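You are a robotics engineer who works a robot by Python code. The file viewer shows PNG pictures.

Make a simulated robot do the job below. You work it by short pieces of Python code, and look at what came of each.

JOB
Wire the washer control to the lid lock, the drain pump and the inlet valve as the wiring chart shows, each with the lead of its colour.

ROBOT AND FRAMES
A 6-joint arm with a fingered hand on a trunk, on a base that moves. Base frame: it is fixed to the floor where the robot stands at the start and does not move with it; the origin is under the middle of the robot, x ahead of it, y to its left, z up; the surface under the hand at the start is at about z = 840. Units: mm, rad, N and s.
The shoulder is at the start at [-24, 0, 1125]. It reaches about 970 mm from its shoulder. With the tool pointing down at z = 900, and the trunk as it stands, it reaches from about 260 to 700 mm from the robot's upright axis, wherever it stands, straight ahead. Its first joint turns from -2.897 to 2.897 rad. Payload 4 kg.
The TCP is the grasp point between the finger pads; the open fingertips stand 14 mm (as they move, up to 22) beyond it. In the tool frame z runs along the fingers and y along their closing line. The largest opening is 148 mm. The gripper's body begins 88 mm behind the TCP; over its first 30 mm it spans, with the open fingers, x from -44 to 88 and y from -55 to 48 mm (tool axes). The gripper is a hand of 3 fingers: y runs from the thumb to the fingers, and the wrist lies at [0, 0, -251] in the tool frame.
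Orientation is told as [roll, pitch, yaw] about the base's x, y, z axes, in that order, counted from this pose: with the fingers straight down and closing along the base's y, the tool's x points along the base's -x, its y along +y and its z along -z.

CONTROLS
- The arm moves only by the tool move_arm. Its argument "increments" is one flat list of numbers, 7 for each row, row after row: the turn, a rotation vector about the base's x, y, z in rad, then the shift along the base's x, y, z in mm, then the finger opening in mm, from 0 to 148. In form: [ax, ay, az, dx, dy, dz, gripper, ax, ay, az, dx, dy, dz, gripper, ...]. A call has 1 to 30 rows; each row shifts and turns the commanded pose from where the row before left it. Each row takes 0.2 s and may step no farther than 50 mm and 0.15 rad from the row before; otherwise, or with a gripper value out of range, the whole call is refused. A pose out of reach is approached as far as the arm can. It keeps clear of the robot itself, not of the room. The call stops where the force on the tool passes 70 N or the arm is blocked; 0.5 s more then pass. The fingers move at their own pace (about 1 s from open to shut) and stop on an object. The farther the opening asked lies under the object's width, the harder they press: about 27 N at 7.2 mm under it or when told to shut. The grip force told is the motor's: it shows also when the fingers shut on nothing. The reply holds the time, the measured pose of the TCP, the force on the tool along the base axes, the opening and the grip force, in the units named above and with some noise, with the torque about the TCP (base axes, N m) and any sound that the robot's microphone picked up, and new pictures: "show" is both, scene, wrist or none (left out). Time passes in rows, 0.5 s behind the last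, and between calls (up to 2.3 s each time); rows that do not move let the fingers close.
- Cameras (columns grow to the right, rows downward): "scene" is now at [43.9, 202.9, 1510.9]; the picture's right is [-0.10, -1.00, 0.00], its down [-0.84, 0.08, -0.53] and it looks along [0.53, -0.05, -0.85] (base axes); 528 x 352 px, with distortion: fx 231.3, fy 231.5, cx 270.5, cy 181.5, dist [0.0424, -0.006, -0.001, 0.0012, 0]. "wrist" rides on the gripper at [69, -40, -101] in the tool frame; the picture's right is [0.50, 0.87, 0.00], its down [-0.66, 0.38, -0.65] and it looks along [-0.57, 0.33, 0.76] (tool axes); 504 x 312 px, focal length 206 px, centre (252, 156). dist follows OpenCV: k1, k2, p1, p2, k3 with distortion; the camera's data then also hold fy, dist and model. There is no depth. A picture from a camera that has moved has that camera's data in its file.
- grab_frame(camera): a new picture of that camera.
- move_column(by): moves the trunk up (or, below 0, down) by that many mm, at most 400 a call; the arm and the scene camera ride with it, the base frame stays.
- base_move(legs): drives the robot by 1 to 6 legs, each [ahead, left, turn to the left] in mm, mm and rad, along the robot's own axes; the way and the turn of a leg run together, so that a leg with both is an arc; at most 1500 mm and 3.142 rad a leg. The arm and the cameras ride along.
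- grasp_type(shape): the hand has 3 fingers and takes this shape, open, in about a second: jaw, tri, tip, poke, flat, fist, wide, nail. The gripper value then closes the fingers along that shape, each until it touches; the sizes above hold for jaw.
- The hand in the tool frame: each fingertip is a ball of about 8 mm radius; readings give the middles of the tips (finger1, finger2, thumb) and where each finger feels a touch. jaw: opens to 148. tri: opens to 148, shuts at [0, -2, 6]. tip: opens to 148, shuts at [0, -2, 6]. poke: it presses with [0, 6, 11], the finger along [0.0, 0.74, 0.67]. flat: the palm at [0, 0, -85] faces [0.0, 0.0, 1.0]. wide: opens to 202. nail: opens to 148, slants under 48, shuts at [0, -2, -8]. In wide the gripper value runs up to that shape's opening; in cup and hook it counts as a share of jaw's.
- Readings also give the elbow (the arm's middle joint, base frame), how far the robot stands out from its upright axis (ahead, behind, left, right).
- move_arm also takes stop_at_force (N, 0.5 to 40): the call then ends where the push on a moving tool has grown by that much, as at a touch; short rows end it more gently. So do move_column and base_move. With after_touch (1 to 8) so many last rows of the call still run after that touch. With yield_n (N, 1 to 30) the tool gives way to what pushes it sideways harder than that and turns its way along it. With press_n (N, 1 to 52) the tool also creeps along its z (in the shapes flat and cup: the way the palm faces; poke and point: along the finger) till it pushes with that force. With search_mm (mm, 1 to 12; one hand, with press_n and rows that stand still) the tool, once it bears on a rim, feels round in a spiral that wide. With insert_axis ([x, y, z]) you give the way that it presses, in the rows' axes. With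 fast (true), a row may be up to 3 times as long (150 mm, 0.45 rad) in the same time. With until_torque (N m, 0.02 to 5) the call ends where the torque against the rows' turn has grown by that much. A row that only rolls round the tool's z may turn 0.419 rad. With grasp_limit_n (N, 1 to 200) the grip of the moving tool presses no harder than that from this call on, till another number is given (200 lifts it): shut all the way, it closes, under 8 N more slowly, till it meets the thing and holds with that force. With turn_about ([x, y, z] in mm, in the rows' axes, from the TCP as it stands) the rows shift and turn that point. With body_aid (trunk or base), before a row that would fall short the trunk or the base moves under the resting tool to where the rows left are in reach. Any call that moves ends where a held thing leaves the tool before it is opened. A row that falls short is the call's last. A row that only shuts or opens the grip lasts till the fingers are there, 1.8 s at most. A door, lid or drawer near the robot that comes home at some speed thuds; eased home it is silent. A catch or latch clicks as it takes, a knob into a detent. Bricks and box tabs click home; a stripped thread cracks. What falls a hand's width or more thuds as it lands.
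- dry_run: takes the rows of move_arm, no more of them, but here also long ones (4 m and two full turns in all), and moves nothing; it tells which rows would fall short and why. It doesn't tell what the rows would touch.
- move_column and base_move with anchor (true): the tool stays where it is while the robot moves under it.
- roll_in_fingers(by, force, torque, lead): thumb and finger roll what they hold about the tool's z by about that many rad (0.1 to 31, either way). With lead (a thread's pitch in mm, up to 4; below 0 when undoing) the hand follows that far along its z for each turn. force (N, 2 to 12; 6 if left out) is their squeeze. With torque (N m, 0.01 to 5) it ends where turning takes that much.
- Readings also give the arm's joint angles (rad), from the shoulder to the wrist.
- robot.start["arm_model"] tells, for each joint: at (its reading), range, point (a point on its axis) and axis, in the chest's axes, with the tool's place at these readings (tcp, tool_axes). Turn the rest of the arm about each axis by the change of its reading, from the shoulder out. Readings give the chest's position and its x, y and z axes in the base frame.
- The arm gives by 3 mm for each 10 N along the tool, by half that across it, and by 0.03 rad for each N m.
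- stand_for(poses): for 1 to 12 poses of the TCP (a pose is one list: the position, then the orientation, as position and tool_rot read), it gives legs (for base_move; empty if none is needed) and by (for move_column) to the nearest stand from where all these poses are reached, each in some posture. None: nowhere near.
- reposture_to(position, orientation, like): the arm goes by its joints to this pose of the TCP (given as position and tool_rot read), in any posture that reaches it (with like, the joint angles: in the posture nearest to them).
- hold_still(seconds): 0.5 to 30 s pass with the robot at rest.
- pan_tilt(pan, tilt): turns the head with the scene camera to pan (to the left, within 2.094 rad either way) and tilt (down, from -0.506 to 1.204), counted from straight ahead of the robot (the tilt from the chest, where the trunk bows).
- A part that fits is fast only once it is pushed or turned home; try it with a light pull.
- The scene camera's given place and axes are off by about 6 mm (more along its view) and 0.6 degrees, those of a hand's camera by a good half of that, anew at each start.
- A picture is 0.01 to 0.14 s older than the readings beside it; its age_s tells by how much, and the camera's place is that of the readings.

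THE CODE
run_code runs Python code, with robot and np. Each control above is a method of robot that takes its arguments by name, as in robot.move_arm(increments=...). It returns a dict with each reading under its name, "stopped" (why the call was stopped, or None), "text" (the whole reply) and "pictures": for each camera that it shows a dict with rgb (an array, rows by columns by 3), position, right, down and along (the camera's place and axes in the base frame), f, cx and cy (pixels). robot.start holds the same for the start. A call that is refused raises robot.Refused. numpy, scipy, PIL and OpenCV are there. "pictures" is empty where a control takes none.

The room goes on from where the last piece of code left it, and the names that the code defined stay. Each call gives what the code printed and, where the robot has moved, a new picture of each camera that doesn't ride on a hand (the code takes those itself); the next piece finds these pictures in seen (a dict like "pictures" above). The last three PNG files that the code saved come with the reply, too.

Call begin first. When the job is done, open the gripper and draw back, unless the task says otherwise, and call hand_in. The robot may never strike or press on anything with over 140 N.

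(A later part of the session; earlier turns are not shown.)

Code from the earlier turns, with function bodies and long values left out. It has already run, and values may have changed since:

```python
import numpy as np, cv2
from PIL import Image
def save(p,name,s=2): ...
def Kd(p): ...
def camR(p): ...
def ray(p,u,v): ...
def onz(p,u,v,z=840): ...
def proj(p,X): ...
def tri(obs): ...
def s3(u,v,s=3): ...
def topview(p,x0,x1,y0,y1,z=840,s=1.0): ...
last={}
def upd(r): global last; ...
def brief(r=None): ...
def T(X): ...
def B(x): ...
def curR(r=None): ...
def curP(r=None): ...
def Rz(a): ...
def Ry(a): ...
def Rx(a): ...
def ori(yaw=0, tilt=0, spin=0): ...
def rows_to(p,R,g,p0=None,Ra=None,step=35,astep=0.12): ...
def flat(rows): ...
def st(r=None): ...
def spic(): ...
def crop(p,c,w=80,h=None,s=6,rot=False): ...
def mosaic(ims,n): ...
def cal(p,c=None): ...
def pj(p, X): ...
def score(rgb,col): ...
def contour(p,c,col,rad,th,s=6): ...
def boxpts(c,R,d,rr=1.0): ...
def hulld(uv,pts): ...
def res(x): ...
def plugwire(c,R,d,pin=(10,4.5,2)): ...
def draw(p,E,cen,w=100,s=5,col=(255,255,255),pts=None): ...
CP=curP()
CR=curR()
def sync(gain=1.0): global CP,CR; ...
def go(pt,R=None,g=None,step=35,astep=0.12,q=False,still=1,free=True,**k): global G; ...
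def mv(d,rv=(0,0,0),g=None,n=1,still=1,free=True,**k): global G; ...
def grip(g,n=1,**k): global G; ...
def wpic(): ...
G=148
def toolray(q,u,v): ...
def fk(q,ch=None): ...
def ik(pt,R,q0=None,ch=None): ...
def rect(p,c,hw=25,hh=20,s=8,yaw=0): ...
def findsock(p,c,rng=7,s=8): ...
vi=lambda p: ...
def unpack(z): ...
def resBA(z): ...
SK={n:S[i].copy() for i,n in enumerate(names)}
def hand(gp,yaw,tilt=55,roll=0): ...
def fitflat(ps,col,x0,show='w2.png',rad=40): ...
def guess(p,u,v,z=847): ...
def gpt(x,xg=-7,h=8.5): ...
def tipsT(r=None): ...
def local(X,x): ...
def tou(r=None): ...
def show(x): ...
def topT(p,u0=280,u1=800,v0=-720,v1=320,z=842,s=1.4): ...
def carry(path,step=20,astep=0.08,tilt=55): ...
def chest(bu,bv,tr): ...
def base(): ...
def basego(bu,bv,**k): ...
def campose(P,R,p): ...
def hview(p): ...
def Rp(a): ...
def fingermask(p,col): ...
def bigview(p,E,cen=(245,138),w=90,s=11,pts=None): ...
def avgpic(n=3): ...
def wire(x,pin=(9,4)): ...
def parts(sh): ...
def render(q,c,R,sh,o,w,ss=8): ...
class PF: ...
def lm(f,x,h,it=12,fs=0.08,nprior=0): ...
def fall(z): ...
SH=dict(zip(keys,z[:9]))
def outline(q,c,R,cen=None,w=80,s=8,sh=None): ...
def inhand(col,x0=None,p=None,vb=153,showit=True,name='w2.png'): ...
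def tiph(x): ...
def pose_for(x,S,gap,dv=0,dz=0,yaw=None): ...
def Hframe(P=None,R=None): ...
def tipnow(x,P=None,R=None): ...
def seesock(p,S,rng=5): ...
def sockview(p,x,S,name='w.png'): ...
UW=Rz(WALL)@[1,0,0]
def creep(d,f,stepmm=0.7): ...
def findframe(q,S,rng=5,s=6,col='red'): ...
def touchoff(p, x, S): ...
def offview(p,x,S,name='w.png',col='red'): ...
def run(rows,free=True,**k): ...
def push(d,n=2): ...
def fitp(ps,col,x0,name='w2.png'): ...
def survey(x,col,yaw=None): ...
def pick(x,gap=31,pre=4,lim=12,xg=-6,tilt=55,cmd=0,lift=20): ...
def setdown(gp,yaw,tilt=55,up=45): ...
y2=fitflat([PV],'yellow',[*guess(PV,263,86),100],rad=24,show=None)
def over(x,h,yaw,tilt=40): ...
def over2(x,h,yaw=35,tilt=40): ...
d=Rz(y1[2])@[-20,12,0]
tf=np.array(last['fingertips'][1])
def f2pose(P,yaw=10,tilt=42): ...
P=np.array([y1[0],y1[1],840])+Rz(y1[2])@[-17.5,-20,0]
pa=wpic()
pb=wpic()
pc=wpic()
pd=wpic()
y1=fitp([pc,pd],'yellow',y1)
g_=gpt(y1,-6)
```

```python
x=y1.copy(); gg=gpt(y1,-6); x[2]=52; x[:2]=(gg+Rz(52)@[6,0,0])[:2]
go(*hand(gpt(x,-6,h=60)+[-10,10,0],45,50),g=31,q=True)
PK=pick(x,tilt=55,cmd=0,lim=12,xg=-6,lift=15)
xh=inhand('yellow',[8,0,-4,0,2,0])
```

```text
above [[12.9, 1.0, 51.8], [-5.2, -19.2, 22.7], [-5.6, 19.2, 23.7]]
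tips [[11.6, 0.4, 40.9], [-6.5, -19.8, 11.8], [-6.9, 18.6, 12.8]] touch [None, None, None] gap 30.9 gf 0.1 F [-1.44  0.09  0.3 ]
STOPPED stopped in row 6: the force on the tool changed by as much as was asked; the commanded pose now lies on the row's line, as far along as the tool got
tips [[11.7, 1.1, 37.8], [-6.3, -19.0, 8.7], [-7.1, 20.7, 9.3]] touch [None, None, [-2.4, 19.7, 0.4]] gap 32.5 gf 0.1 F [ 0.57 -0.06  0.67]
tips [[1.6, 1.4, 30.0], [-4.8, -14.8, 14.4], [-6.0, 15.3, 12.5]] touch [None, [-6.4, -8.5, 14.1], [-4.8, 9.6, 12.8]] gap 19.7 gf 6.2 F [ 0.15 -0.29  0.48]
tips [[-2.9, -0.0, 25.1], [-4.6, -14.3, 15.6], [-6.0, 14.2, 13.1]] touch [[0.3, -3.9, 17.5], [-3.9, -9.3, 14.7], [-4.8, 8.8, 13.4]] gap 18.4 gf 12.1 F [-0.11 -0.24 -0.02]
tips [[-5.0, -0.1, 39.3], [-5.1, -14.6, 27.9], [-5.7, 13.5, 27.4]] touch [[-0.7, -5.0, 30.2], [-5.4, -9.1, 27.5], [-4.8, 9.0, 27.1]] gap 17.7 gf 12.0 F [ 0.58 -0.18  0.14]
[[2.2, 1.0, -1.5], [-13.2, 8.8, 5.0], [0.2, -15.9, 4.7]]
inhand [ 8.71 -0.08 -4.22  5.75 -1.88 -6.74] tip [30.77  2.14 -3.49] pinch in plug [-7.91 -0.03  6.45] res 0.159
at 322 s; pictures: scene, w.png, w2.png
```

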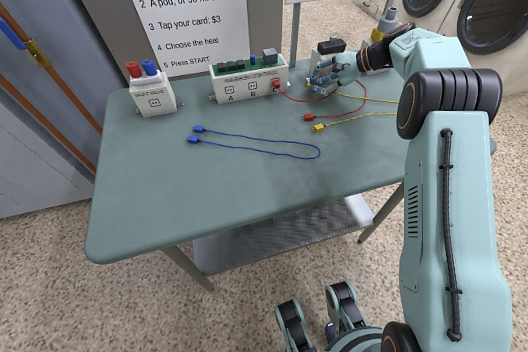

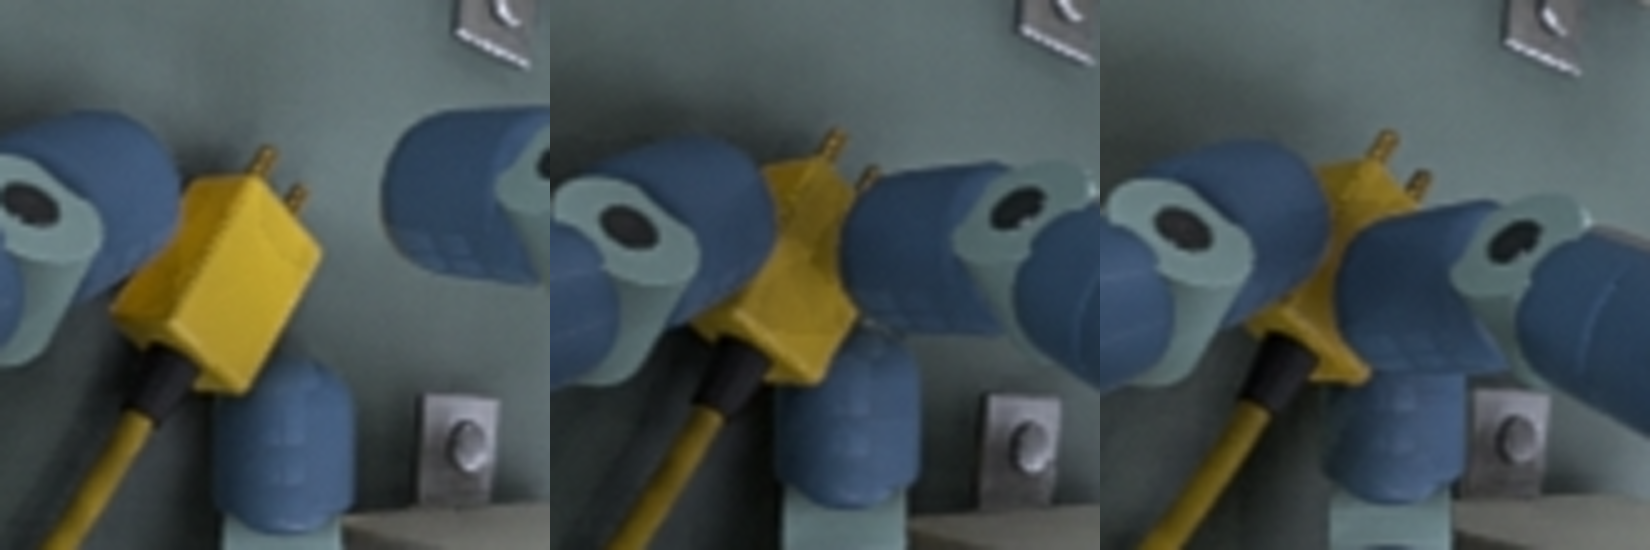

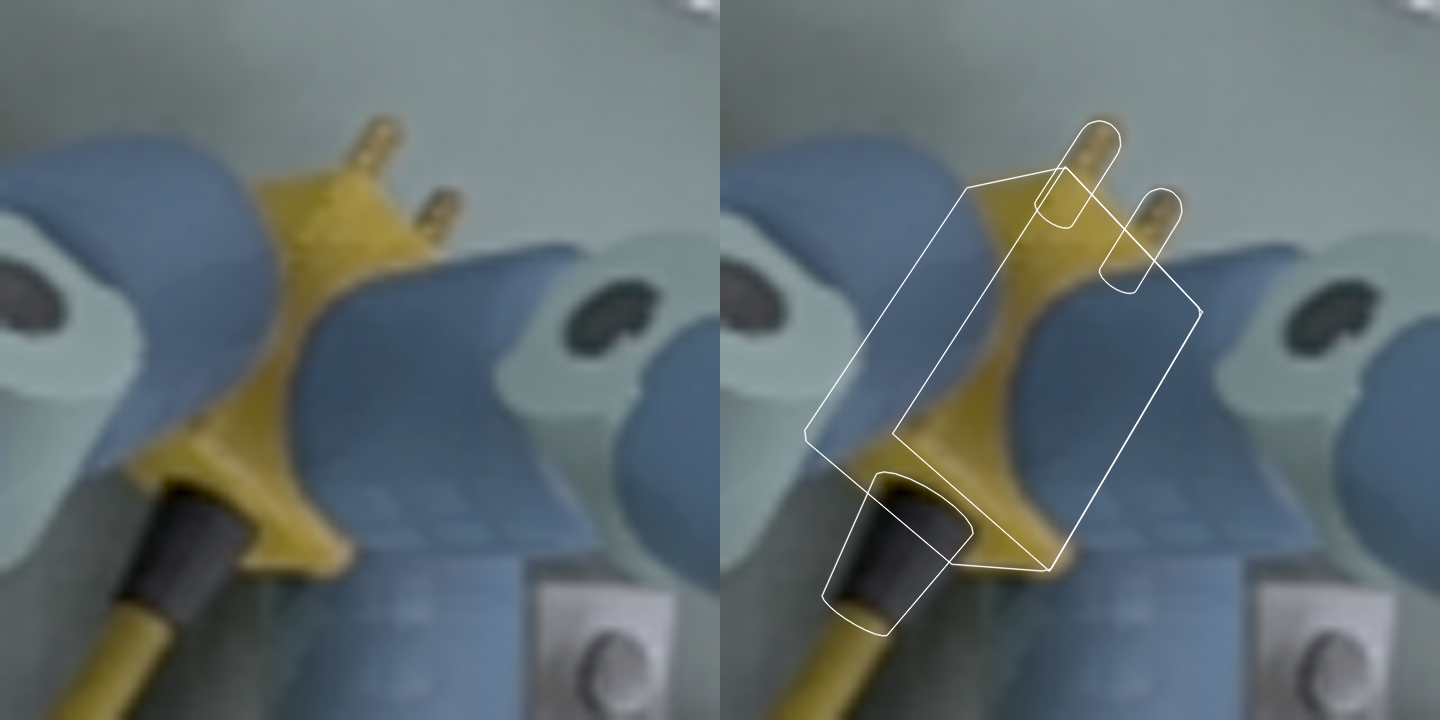

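```python
carry([([675,-285,878],45),([668,-320,888],20),([666,-366,890],-3)],step=12,astep=.06); print(last['joint angles'],last.get('touch'))
p=avgpic(); xh=inhand('yellow',xh,p); save(p,'w.png',2)
S_=SK['lock']+[2.5,-2,0]; S_=seesock(p,S_)
```

```text
t 326.2 P [ 666.04 -365.98  899.8 ] rpy [  35.24   44.86 -137.95] F [ 0.52  0.36 -0.8 ] gap 16.8 gf 11.6  
[0.473, 0.396, 0.0, 1.574, 1.517, 0.391, -0.623] [None, [-11.8, 3.0, 6.8], [-3.5, -12.7, 5.7]]
inhand [ 9.4  -0.69 -5.23  2.7  -2.42 -1.92] tip [31.55  0.35 -4.29] pinch in plug [-8.25  1.21  5.8 ] res 0.131
socket seen [ 725.88 -365.77  884.53] 0.97
at 327 s; pictures: scene, w2.png, w.png
```

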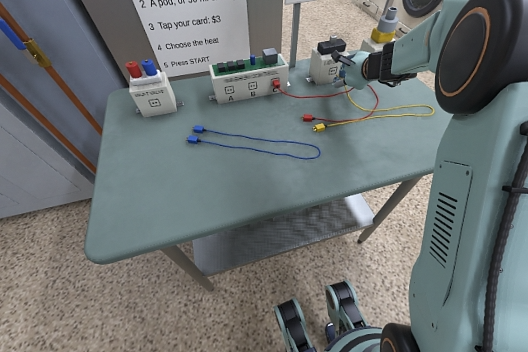

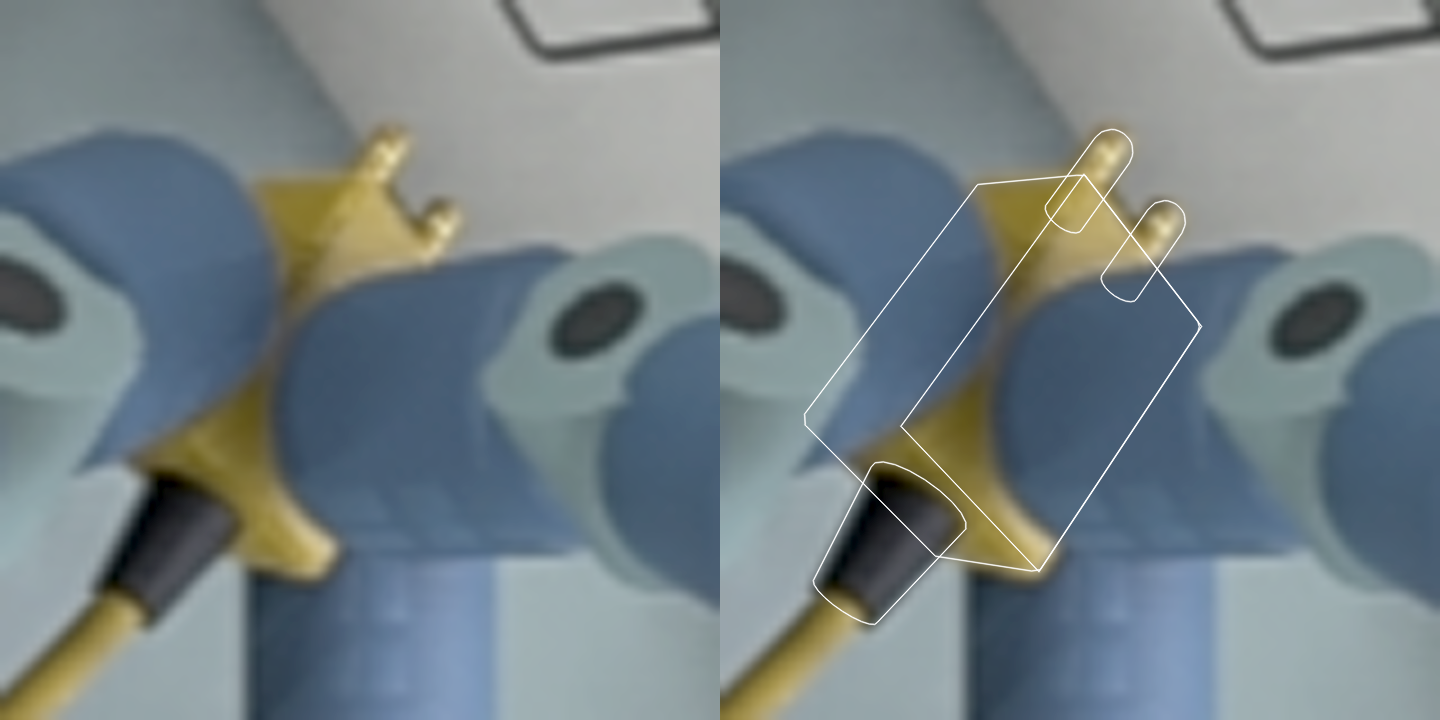

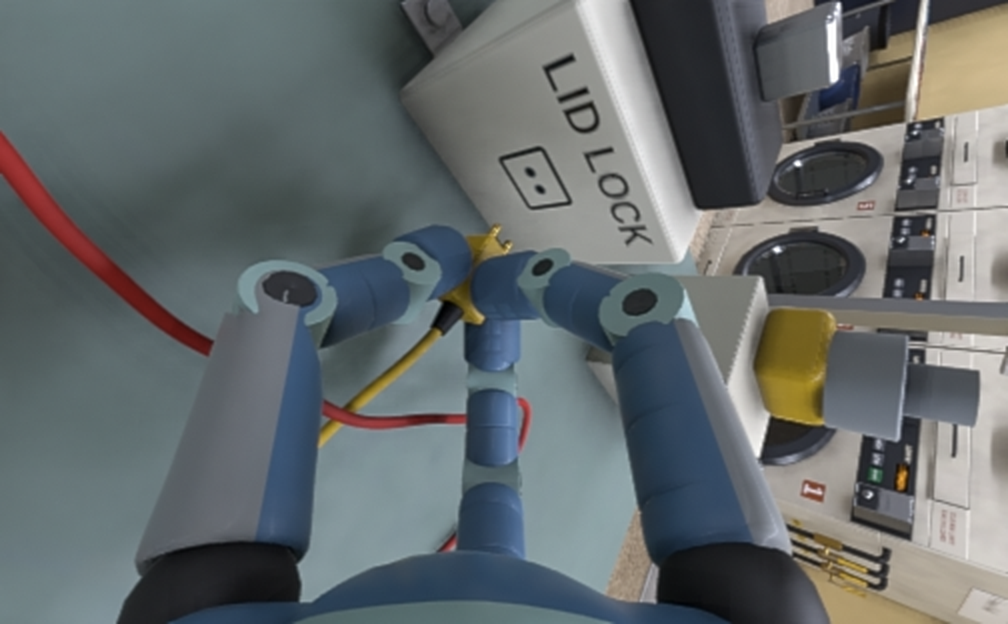

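```python
def approach(col,S_):
    global xh
    go(*pose_for(xh,S_,14),step=6,astep=.03,q=True); p=avgpic(); xh=inhand(col,xh,p,showit=False); S_=seesock(p,S_,4)
    go(*pose_for(xh,S_,8),step=3,astep=.02,q=True); p=avgpic(); xh=inhand(col,xh,p,showit=False); S_=seesock(p,S_,3)
    rows=rows_to(B(pose_for(xh,S_,5)[0]),pose_for(xh,S_,5)[1],G,CP,CR,step=3); run(rows+[[0]*6+[G]],free=False)
    creep(9,2,0.6)
    p=avgpic(); offview(p,xh,S_); return S_,p
S_,p=approach('yellow',S_)
```

```text
inhand [ 9.4  -0.69 -5.23  2.7  -2.42 -1.92] tip [31.55  0.35 -4.29] pinch in plug [-8.25  1.21  5.8 ] res 0.128
socket seen [ 725.88 -367.02  882.9 ] 0.96
inhand [ 9.59 -0.7  -5.24  3.64 -4.01 -3.45] tip [31.68  0.71 -3.68] pinch in plug [-7.66  1.49  6.57] res 0.144
socket seen [ 725.88 -367.77  882.4 ] 0.95
STOPPED stopped in row 9: the force on the tool changed by as much as was asked; the commanded pose now lies on the row's line, as far along as the tool got
tip [ 724.99 -367.07  882.26] meas [ 724.99 -367.07  882.26] F [-0.37 -0.42 -0.52] gf 12.2 gap 17.2 []
socket [ 725.88 -366.93  880.73] tip on face [ 725.88 -367.87  880.87] move by [ 0.    0.93 -0.13]
at 332 s; pictures: scene, w.png
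```

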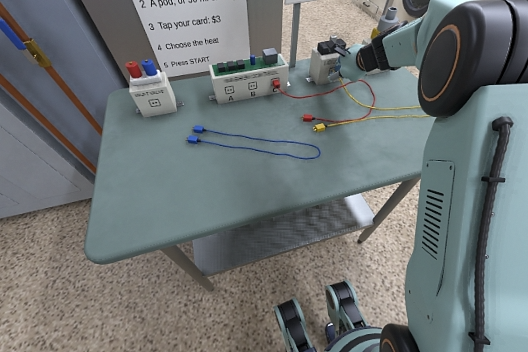

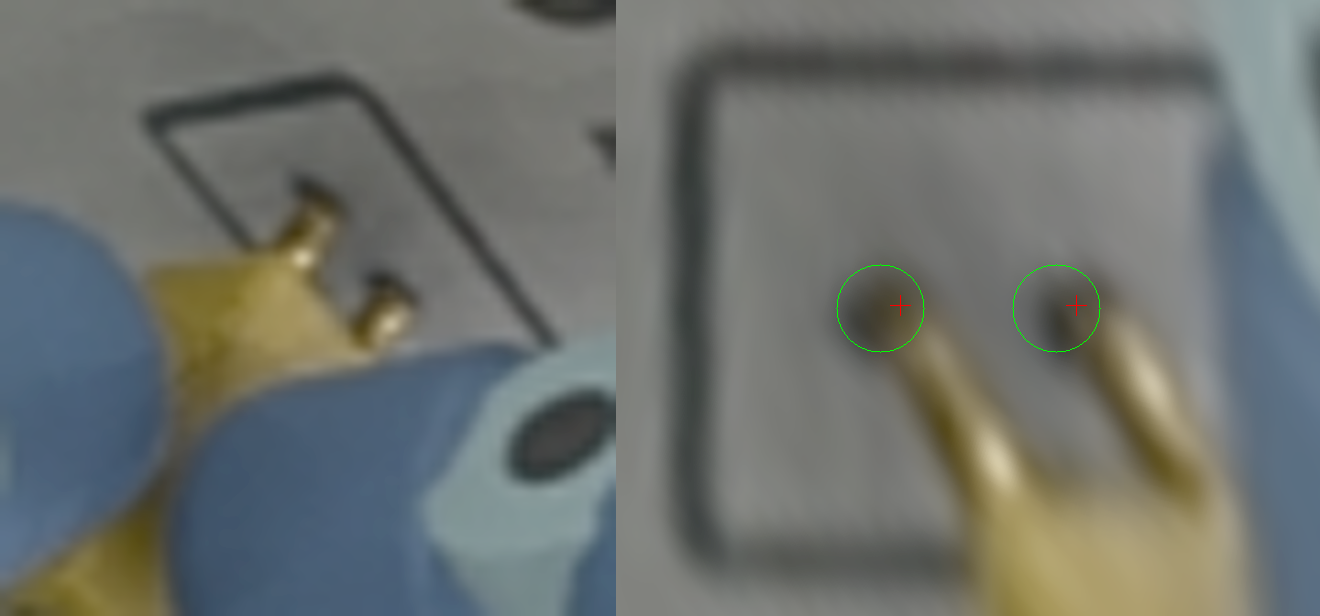

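```python
mv(-1.0*UW,still=0,free=False); mv([0,1.2,-0.2],still=1,free=False)
creep(7,7,0.6)
p=avgpic(); offview(p,xh,S_); print(last['fingertips'],last.get('touch'))
```

```text
tip [ 730.99 -365.96  882.06] meas [ 729.6  -366.21  883.25] F [-5.44 -0.22  0.96] gf 11.7 gap 17.7 []
socket [ 725.88 -364.77  884.4 ] tip on face [ 725.88 -361.4   890.02] move by [ 0.   -3.37 -5.62]
[[1.0, 0.8, -2.6], [-13.7, 6.7, 5.3], [0.6, -17.1, 5.8]] [[-4.1, 2.7, 7.1], [-11.2, 2.8, 4.8], [-2.1, -13.8, 5.5]]
at 337 s; pictures: scene, w.png
```

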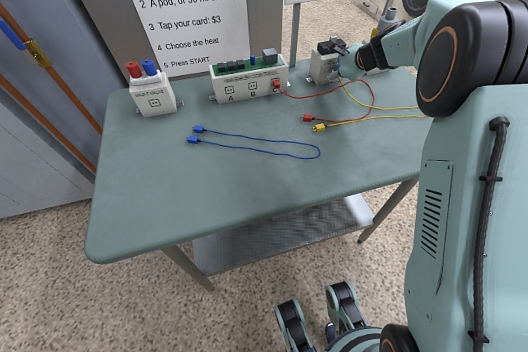

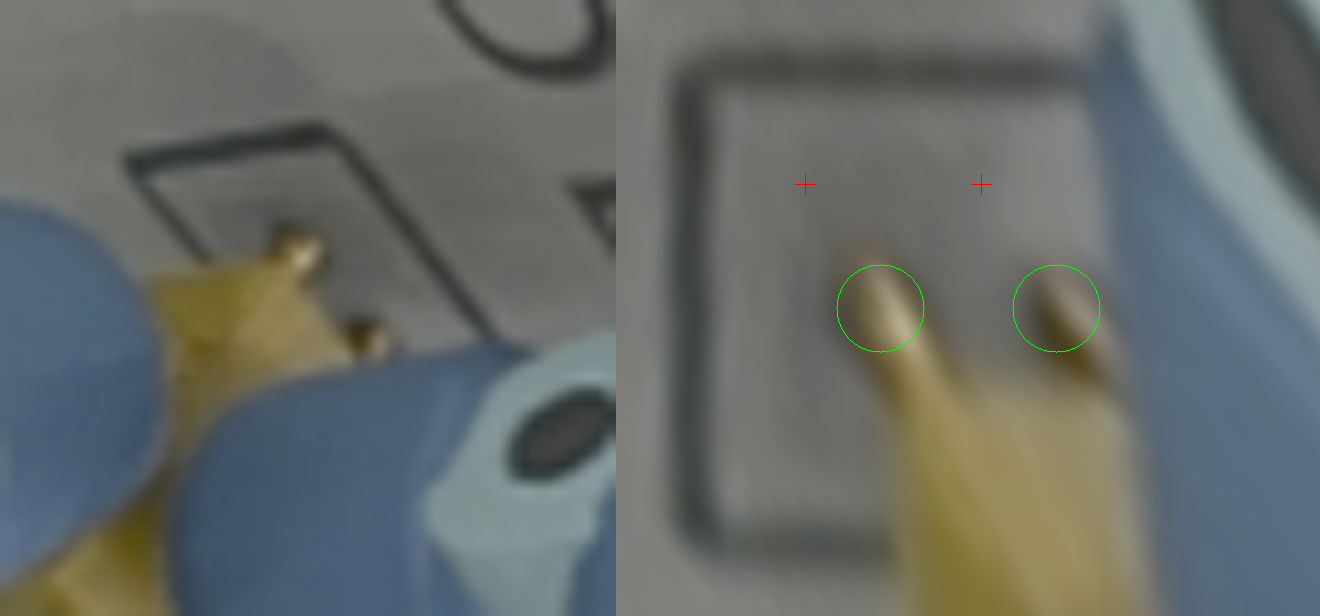

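```python
for i in range(4):
    F=push(3.3,5)
    if -F[0]>14: break
p=avgpic(); offview(p,xh,S_); print(last['fingertips'],last.get('touch'))
```

```text
d 3.3 meas [ 730.91 -367.02  883.26] F [-9.08  0.6   0.98] gf 12.5
d 3.3 meas [ 734.96 -366.34  883.26] F [-9.22  0.28  0.53] gf 12.1
EXTRA {'heard': 'snap'}
d 3.3 meas [ 736.45 -366.99  883.19] F [-12.73  -1.16  -0.21] gf 11.7
d 3.3 meas [ 739.67 -367.06  882.69] F [-12.68  -0.69  -1.07] gf 11.9
socket [ 725.88 -362.77  887.4 ] tip on face [ 725.88 -349.81  910.59] move by [  0.   -12.96 -23.18]
[[1.0, 0.8, -2.6], [-14.8, 6.8, 4.8], [0.6, -17.1, 5.8]] [None, [-13.0, 2.5, 4.9], [-2.9, -12.5, 6.5]]
at 344 s; pictures: scene, w.png
```

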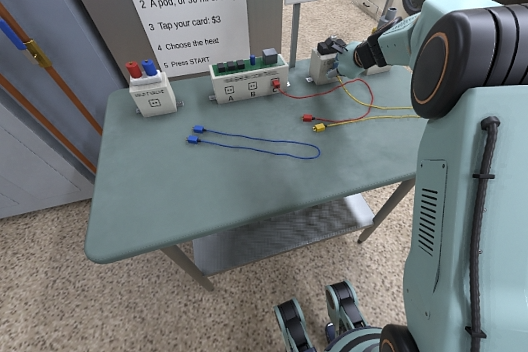

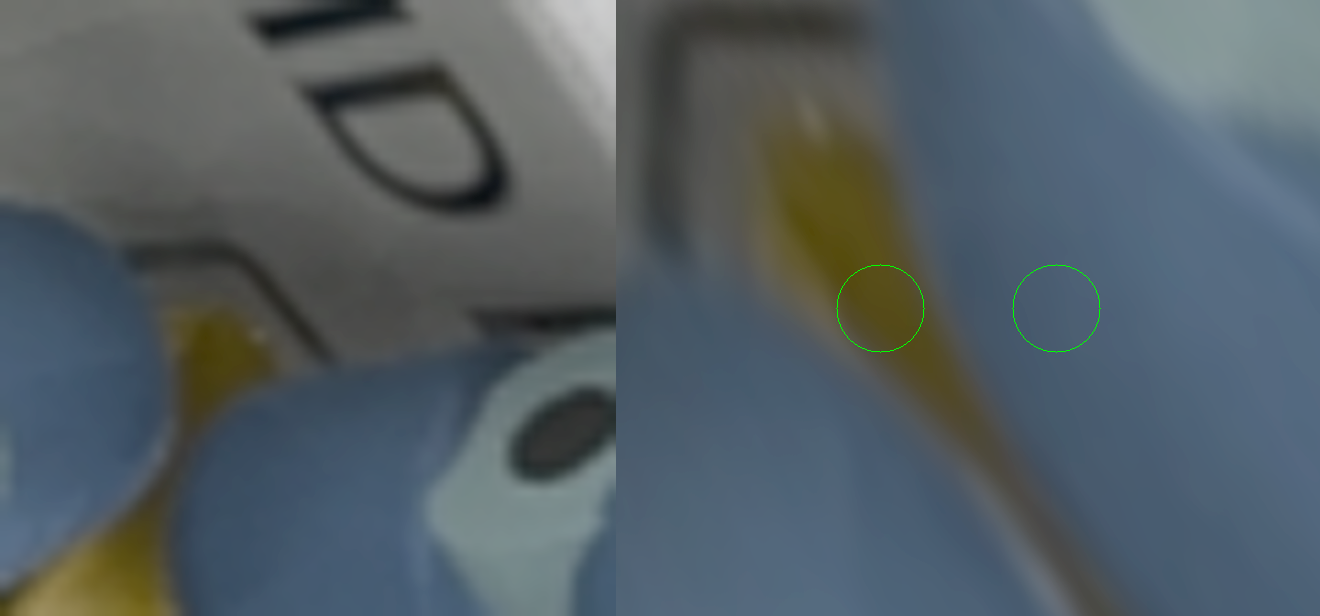

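```python
def pulltest():
    F=T(last.get('mean force',last['wrist_force']))
    for i in range(6):
        d=np.clip((F[0]-2.5)/2.2,-4,-0.7); F=push(d,2)
        if F[0]>1.8: break
    pa=wpic(); F=push(1.2,2); return pa
def release():
    grip(26,1,grasp_limit_n=6); st(); pb=wpic()
    mv(-7*UW+[0,0,1],n=2,free=False,still=0); grip(32,1); st()
    mv(-22*UW+[0,0,18],n=4,free=False); sync(); pc=avgpic(); st(); return pb,pc
pa=pulltest(); pb,pc=release()
Image.fromarray(np.hstack([bigview(hview(pa),[],(245,135),70,8),bigview(hview(pb),[],(245,135),70,8),bigview(hview(pc),[],(250,105),70,8)])).save('w.png')
go(*hand([620,-366,980],10,40),g=60,q=True)
go(*hand([500,-400,1040],70,25),g=120); PV=wpic(); save(PV,'w2.png',3)
```

```text
d -4.0 meas [ 739.59 -367.02  882.22] F [-5.61 -0.38 -0.28] gf 12.2
d -3.6880628228355508 meas [ 737.92 -366.31  882.74] F [ 0.43 -0.74 -0.05] gf 11.8
d -0.9422029440389564 meas [ 737.56 -366.28  882.54] F [ 2.68 -1.18 -1.53] gf 12.0
d 1.2 meas [ 737.72 -366.4   882.24] F [ 0.56 -0.48 -0.23] gf 11.5
t 349.4 P [ 704.92 -366.    898.1 ] rpy [  28.59   44.29 -144.03] F [-6.01  1.2  -2.2 ] gap 24.7 gf 0.0  
t 351.2 P [ 698.96 -366.22  899.9 ] rpy [  27.96   44.18 -144.26] F [-7.01  1.2  -1.6 ] gap 31.4 gf 0.0  
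t 352.6 P [ 678.71 -365.21  918.3 ] rpy [  28.02   44.12 -144.31] F [0.02 0.36 0.  ] gap 31.4 gf 0.1  
t 356.3 P [ 502.06 -395.56 1048.5 ] rpy [ 13.18  21.54 -77.39] F [-0.34 -0.12 -0.3 ] gap 119.0 gf 0.1
at 356 s; pictures: scene, w.png, w2.png
```

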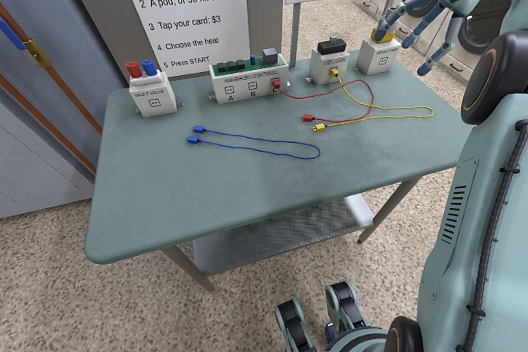

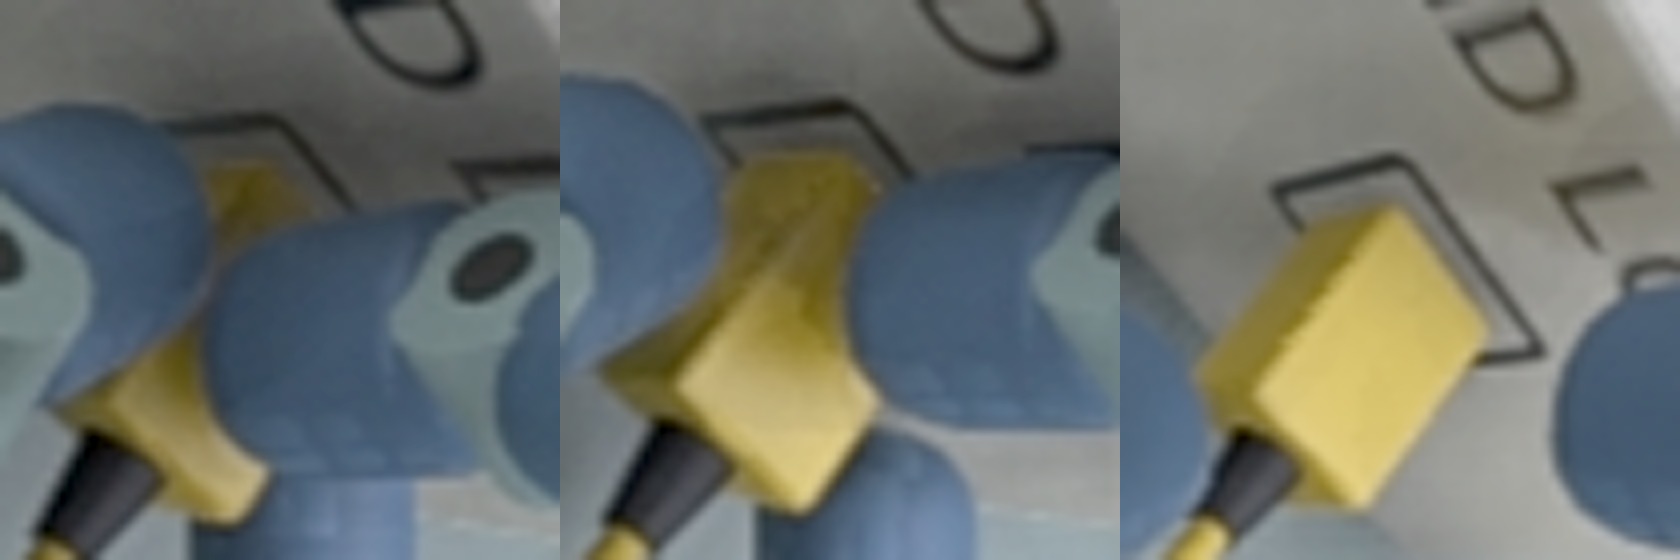

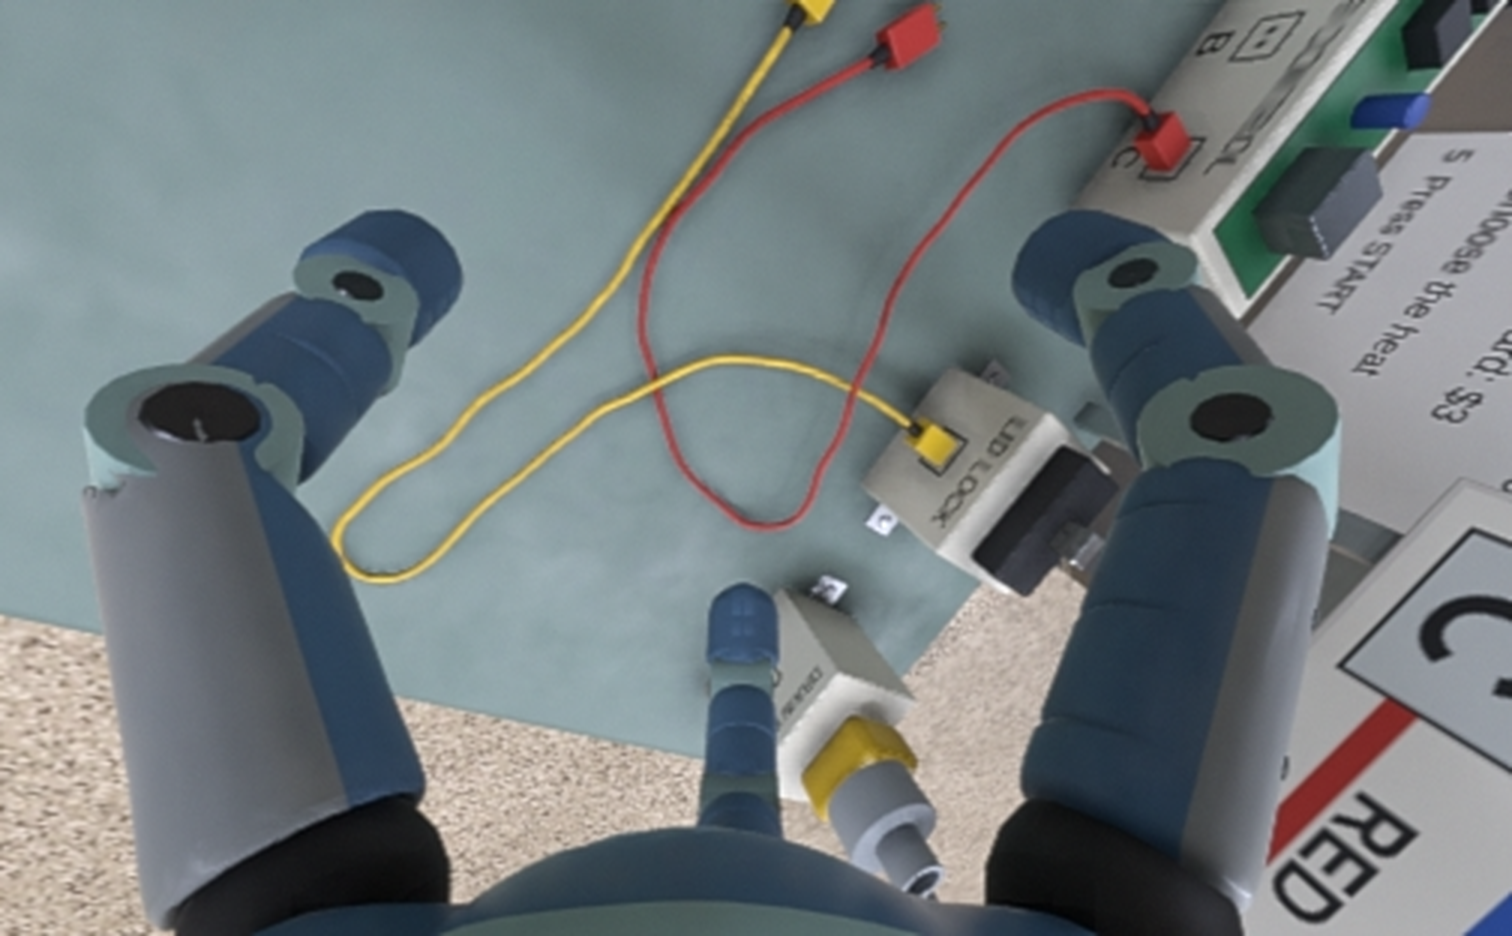

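```python
go(*hand([480,-200,1040],80,25),g=90,q=True)
basego(-10,-290)
y2,ps=survey(y2,'yellow'); save(ps[0],'w.png',2)
r2=fitflat([ps[0]],'red',[*guess(PV,303,12),80],rad=30,show=None)
print(local([*r2[:2],847],y2))
```

```text
base [ -12.76 -287.19] 0.647 None
yellow [ 518.52 -230.1    89.47] res 0.44
yellow [ 518.38 -230.41   89.99] 0.116
[0.197, 0.431, 0.0, 1.349, 0.742, 1.452, -1.052]
red [ 568.93 -213.31   65.23] res 0.27
[[ 17.1  -50.55   7.  ]]
at 363 s; pictures: scene, w2.png, w.png
```

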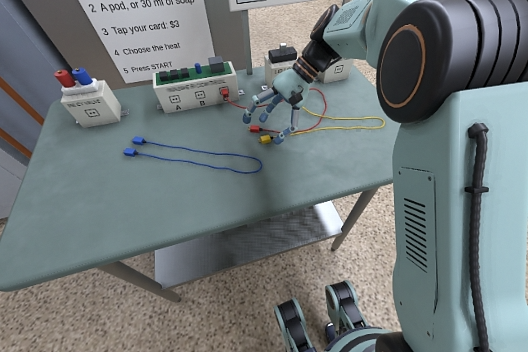

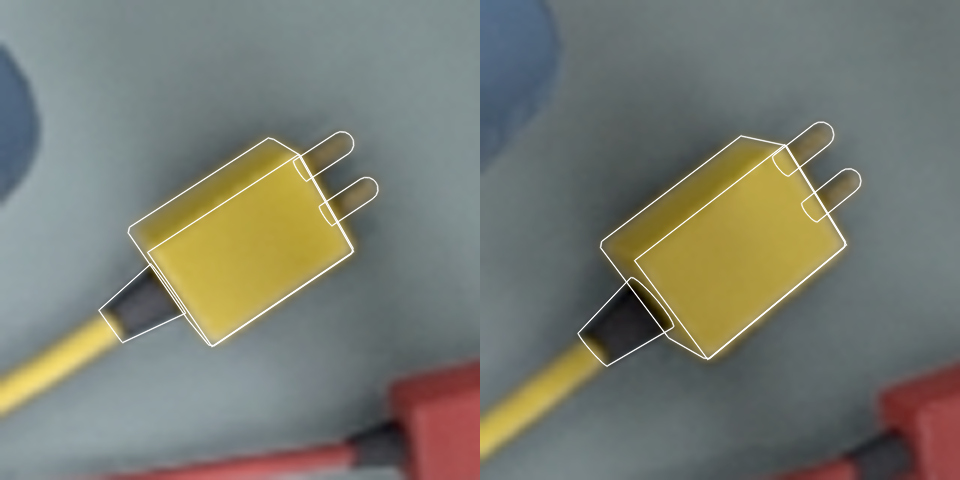

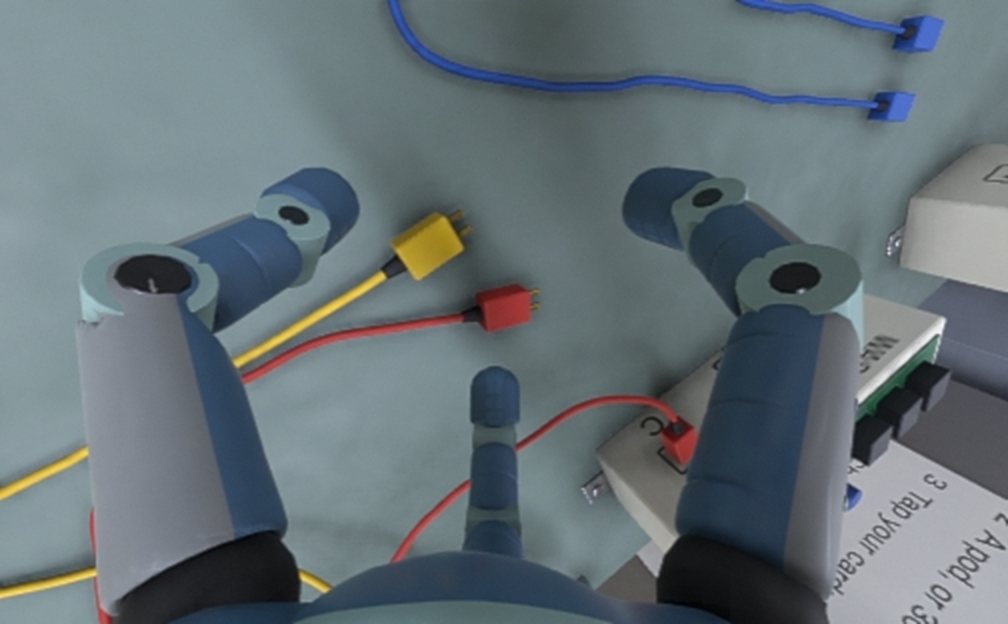

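```python
PK=pick(y2,tilt=51,cmd=0,lim=13,xg=-6.5,lift=20)
xh=inhand('yellow',[8,0,-4,0,-3,0])
```

```text
above [[12.8, 2.0, 50.7], [-8.0, -18.9, 24.3], [-8.0, 21.0, 24.5]]
tips [[12.0, -0.3, 38.4], [-8.2, -21.2, 12.6], [-8.6, 21.0, 10.9]] touch [None, None, None] gap 31.2 gf 0.0 F [-0.04 -0.22  0.4 ]
STOPPED stopped in row 7: the force on the tool changed by as much as was asked; the commanded pose now lies on the row's line, as far along as the tool got
tips [[11.7, 1.1, 37.4], [-9.1, -20.2, 10.1], [-8.9, 20.2, 10.0]] touch [None, None, [-5.6, 19.6, 1.2]] gap 29.9 gf 0.0 F [0.23 0.01 1.74]
tips [[1.0, -0.2, 28.1], [-6.0, -15.9, 15.1], [-6.2, 14.5, 12.8]] touch [None, [-6.3, -9.2, 13.9], [-6.5, 9.2, 13.8]] gap 18.5 gf 5.9 F [ 0.35 -0.09  0.45]
tips [[-3.6, 0.4, 25.8], [-4.3, -15.2, 17.4], [-6.0, 13.2, 13.2]] touch [[2.4, -3.7, 18.6], [-4.9, -10.2, 16.6], [-5.6, 8.5, 14.2]] gap 15.8 gf 9.2 F [0.37 0.07 0.14]
tips [[-2.2, 0.1, 45.6], [-2.9, -15.5, 37.2], [-4.6, 12.9, 33.0]] touch [[3.4, -5.4, 37.8], [-3.7, -10.8, 36.3], [-4.7, 8.0, 33.8]] gap 15.8 gf 8.8 F [ 0.11 -0.19 -0.5 ]
[[3.3, 2.0, -0.1], [-10.5, 12.0, 4.7], [0.0, -14.7, 5.9]]
inhand [ 14.02  -5.46 -10.54   7.87 -10.95 -17.62] tip [35.6  -2.48 -6.32] pinch in plug [-8.32  0.53 16.81] res 0.174
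at 372 s; pictures: scene, w.png, w2.png
```

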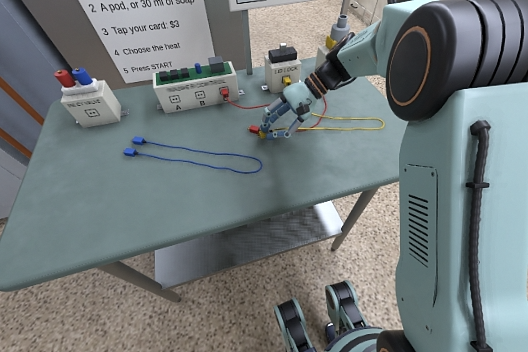

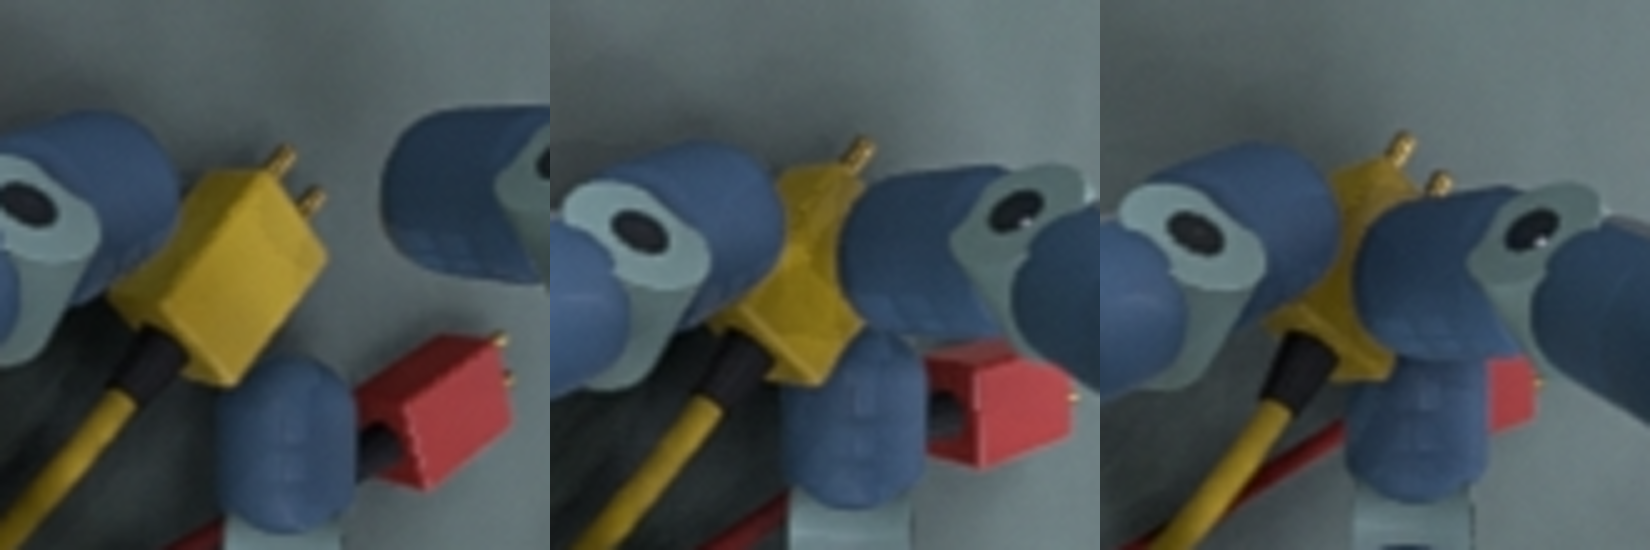

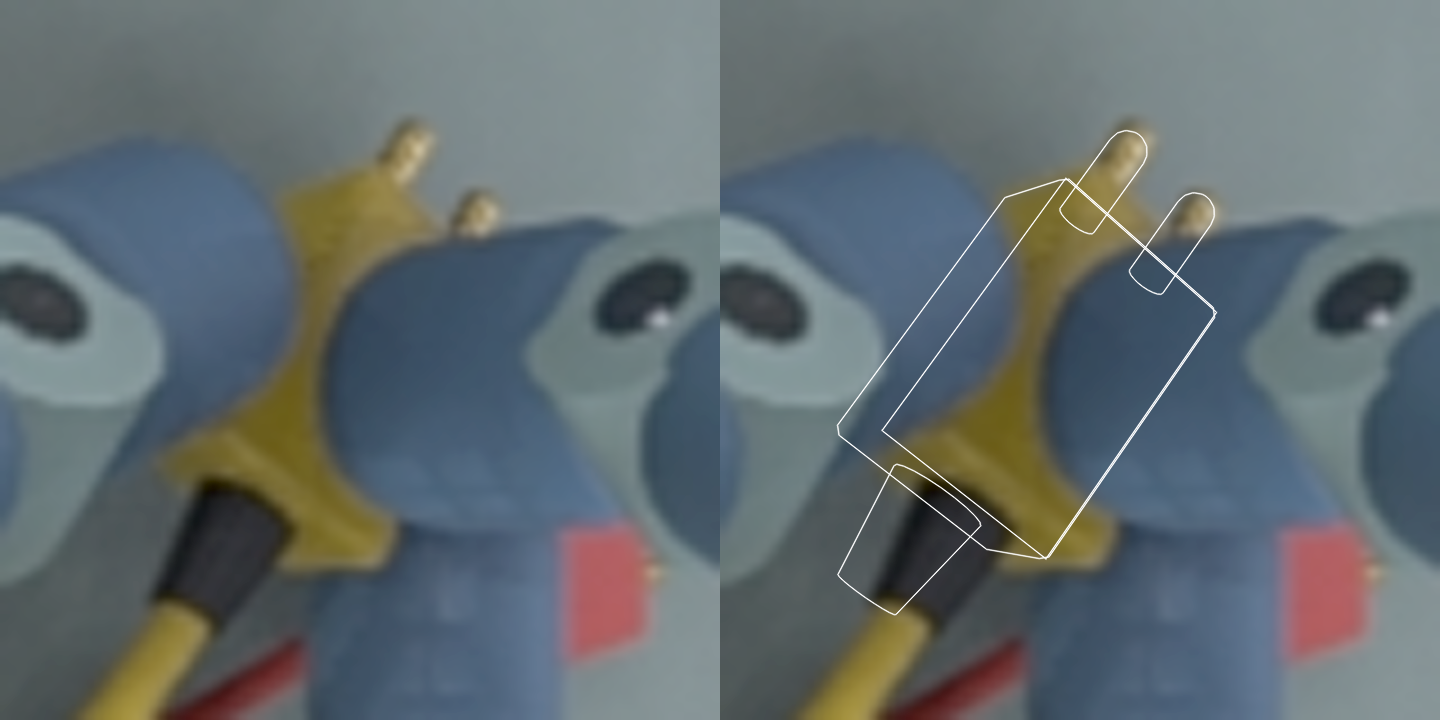

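```python
def inhand(col,x0=None,p=None,vb=153,showit=True,name='w2.png',multi=False):
    p=p or avgpic(); q=hview(p); pt,Rh=hand([0,0,0],0)
    tp=np.array([T(B(pt)+Rh@t) for t in p['tips']]); mid=(tp[1]+tp[2])/2
    x00=np.array([8.5,0,-3,0,0,0.] if x0 is None else x0,float); best=None
    starts=[x00]+([x00+d for d in ([0,-1.5,1.5,0,0,-5],[0,0,2.5,0,0,0],[0,-1.5,0,0,3,0],[0,1,-1,0,3,0])] if multi else [])
    for x in starts:
        pf=PF(q,x[:3],Rp(x[3:]),col,inhand=vb)
        def f(x):
            R=Rp(x[3:]); m=((np.array([mid[0],0.7*mid[1],mid[2]])-x[:3])@R)
            return np.r_[pf.res(x[:3],R,SH),0.15*m[1]/0.5,0.15*(m[2]-5)/1.5,0.15*x[5]/7,0.15*x[3]/5]
        for j in range(3):
            x,r,Hh=lm(f,x,[.3,.3,.3,1,1,1],nprior=4); pf.prep(x[:3],Rp(x[3:]),SH)
        e=np.log1p((r/.08)**2).mean()
        if multi: print('  ',x,round(e,3))
        if best is None or e<best[0]: best=(e,x)
    e,x=best
    print('inhand',x,'tip',tiph(x),'pinch in plug',(mid-x[:3])@Rp(x[3:]),'res',round(e,3))
    if showit: Image.fromarray(np.hstack([bigview(q,[],(245,138),80,9),outline(q,x[:3],Rp(x[3:]),(245,138),80,9)])).save(name)
    return x
xh=inhand('yellow',[8,-1,-2,2,0,-7],multi=True)
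```

```text
[ 10.18  -1.85  -2.49   6.18   0.02 -11.57] 1.09
   [ 10.14  -1.7   -2.13   6.09  -0.28 -11.44] 1.065
   [ 10.04  -1.58  -1.82   6.11  -0.76 -10.75] 1.081
   [ 10.33  -2.07  -3.01   5.74   1.28 -10.98] 1.101
   [ 9.91 -1.9  -3.35  5.18  4.07 -7.19] 1.113
inhand [ 10.14  -1.7   -2.13   6.09  -0.28 -11.44] tip [32.21  0.65 -2.03] pinch in plug [-7.87 -0.05  5.73] res 1.065
at 372 s; pictures: w2.png
```

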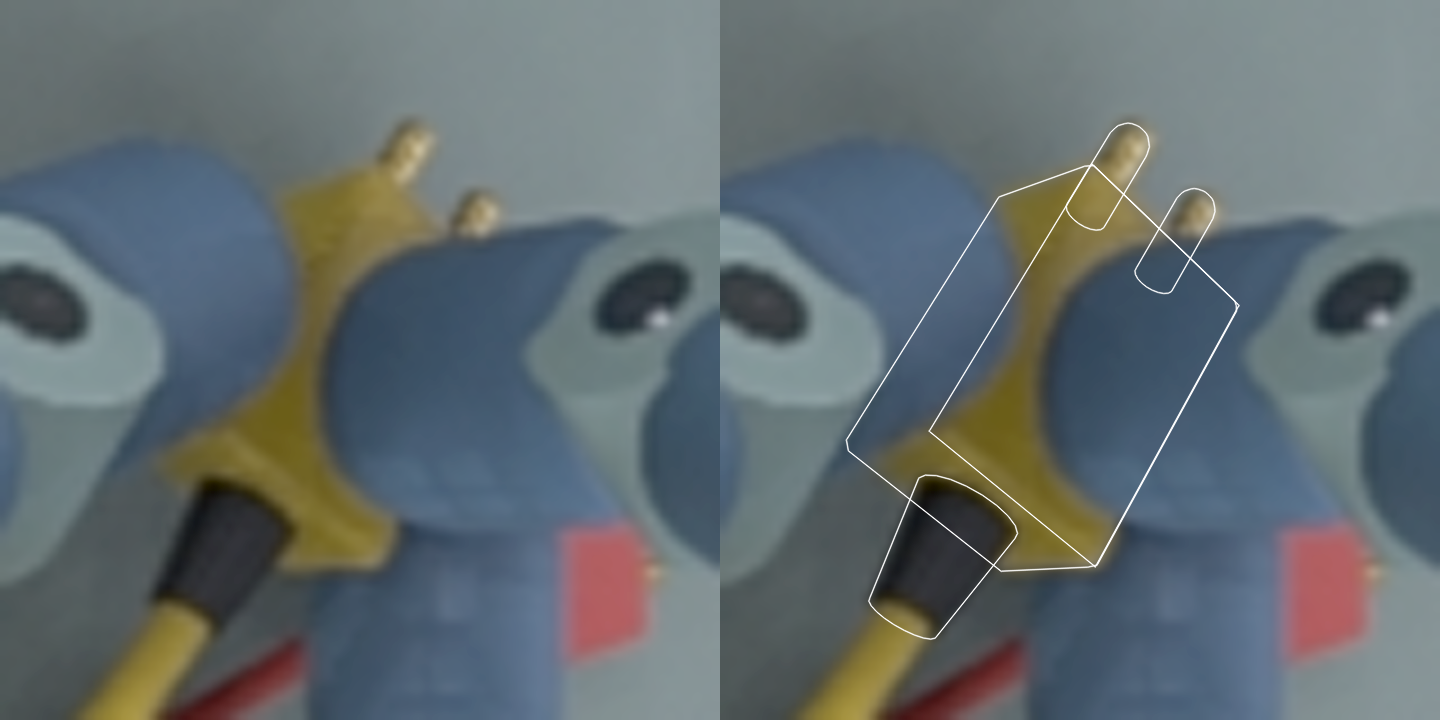

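```python
carry([([500,-228,865],95)],tilt=51,step=8)
setdown([500,-228],95,51)
y2,ps=survey(np.array([499.5,-221,95]),'yellow'); save(ps[0],'w.png',2)
```

```text
t 373.2 P [ 500.19 -225.96  874.7 ] rpy [ 31.63  42.57 -42.73] F [0.25 0.82 0.7 ] gap 15.8 gf 9.3  
tips [[4.3, -0.2, 30.1], [3.7, -15.7, 21.6], [2.0, 12.7, 17.6]] touch [[10.0, -5.3, 23.2], [3.4, -11.2, 20.3], [3.1, 7.6, 18.0]] gap 15.8 gf 9.0 F [-0.55 -0.71  0.5 ]
STOPPED stopped in row 6: the force on the tool changed by as much as was asked; the commanded pose now lies on the row's line, as far along as the tool got
tips [[4.9, -0.8, 24.3], [3.5, -16.2, 15.2], [1.9, 12.2, 11.2]] touch [[9.6, -4.4, 16.6], [3.8, -10.6, 14.3], [2.3, 6.7, 10.5]] gap 15.8 gf 9.0 F [ 0.44 -0.08  0.6 ]
yellow [ 500.9  -219.41   97.13] res 0.56
yellow [ 500.66 -219.8    97.91] 0.117
[0.194, 0.367, 0.0, 1.461, 0.752, 1.405, -1.063]
at 381 s; pictures: scene, w2.png, w.png
```

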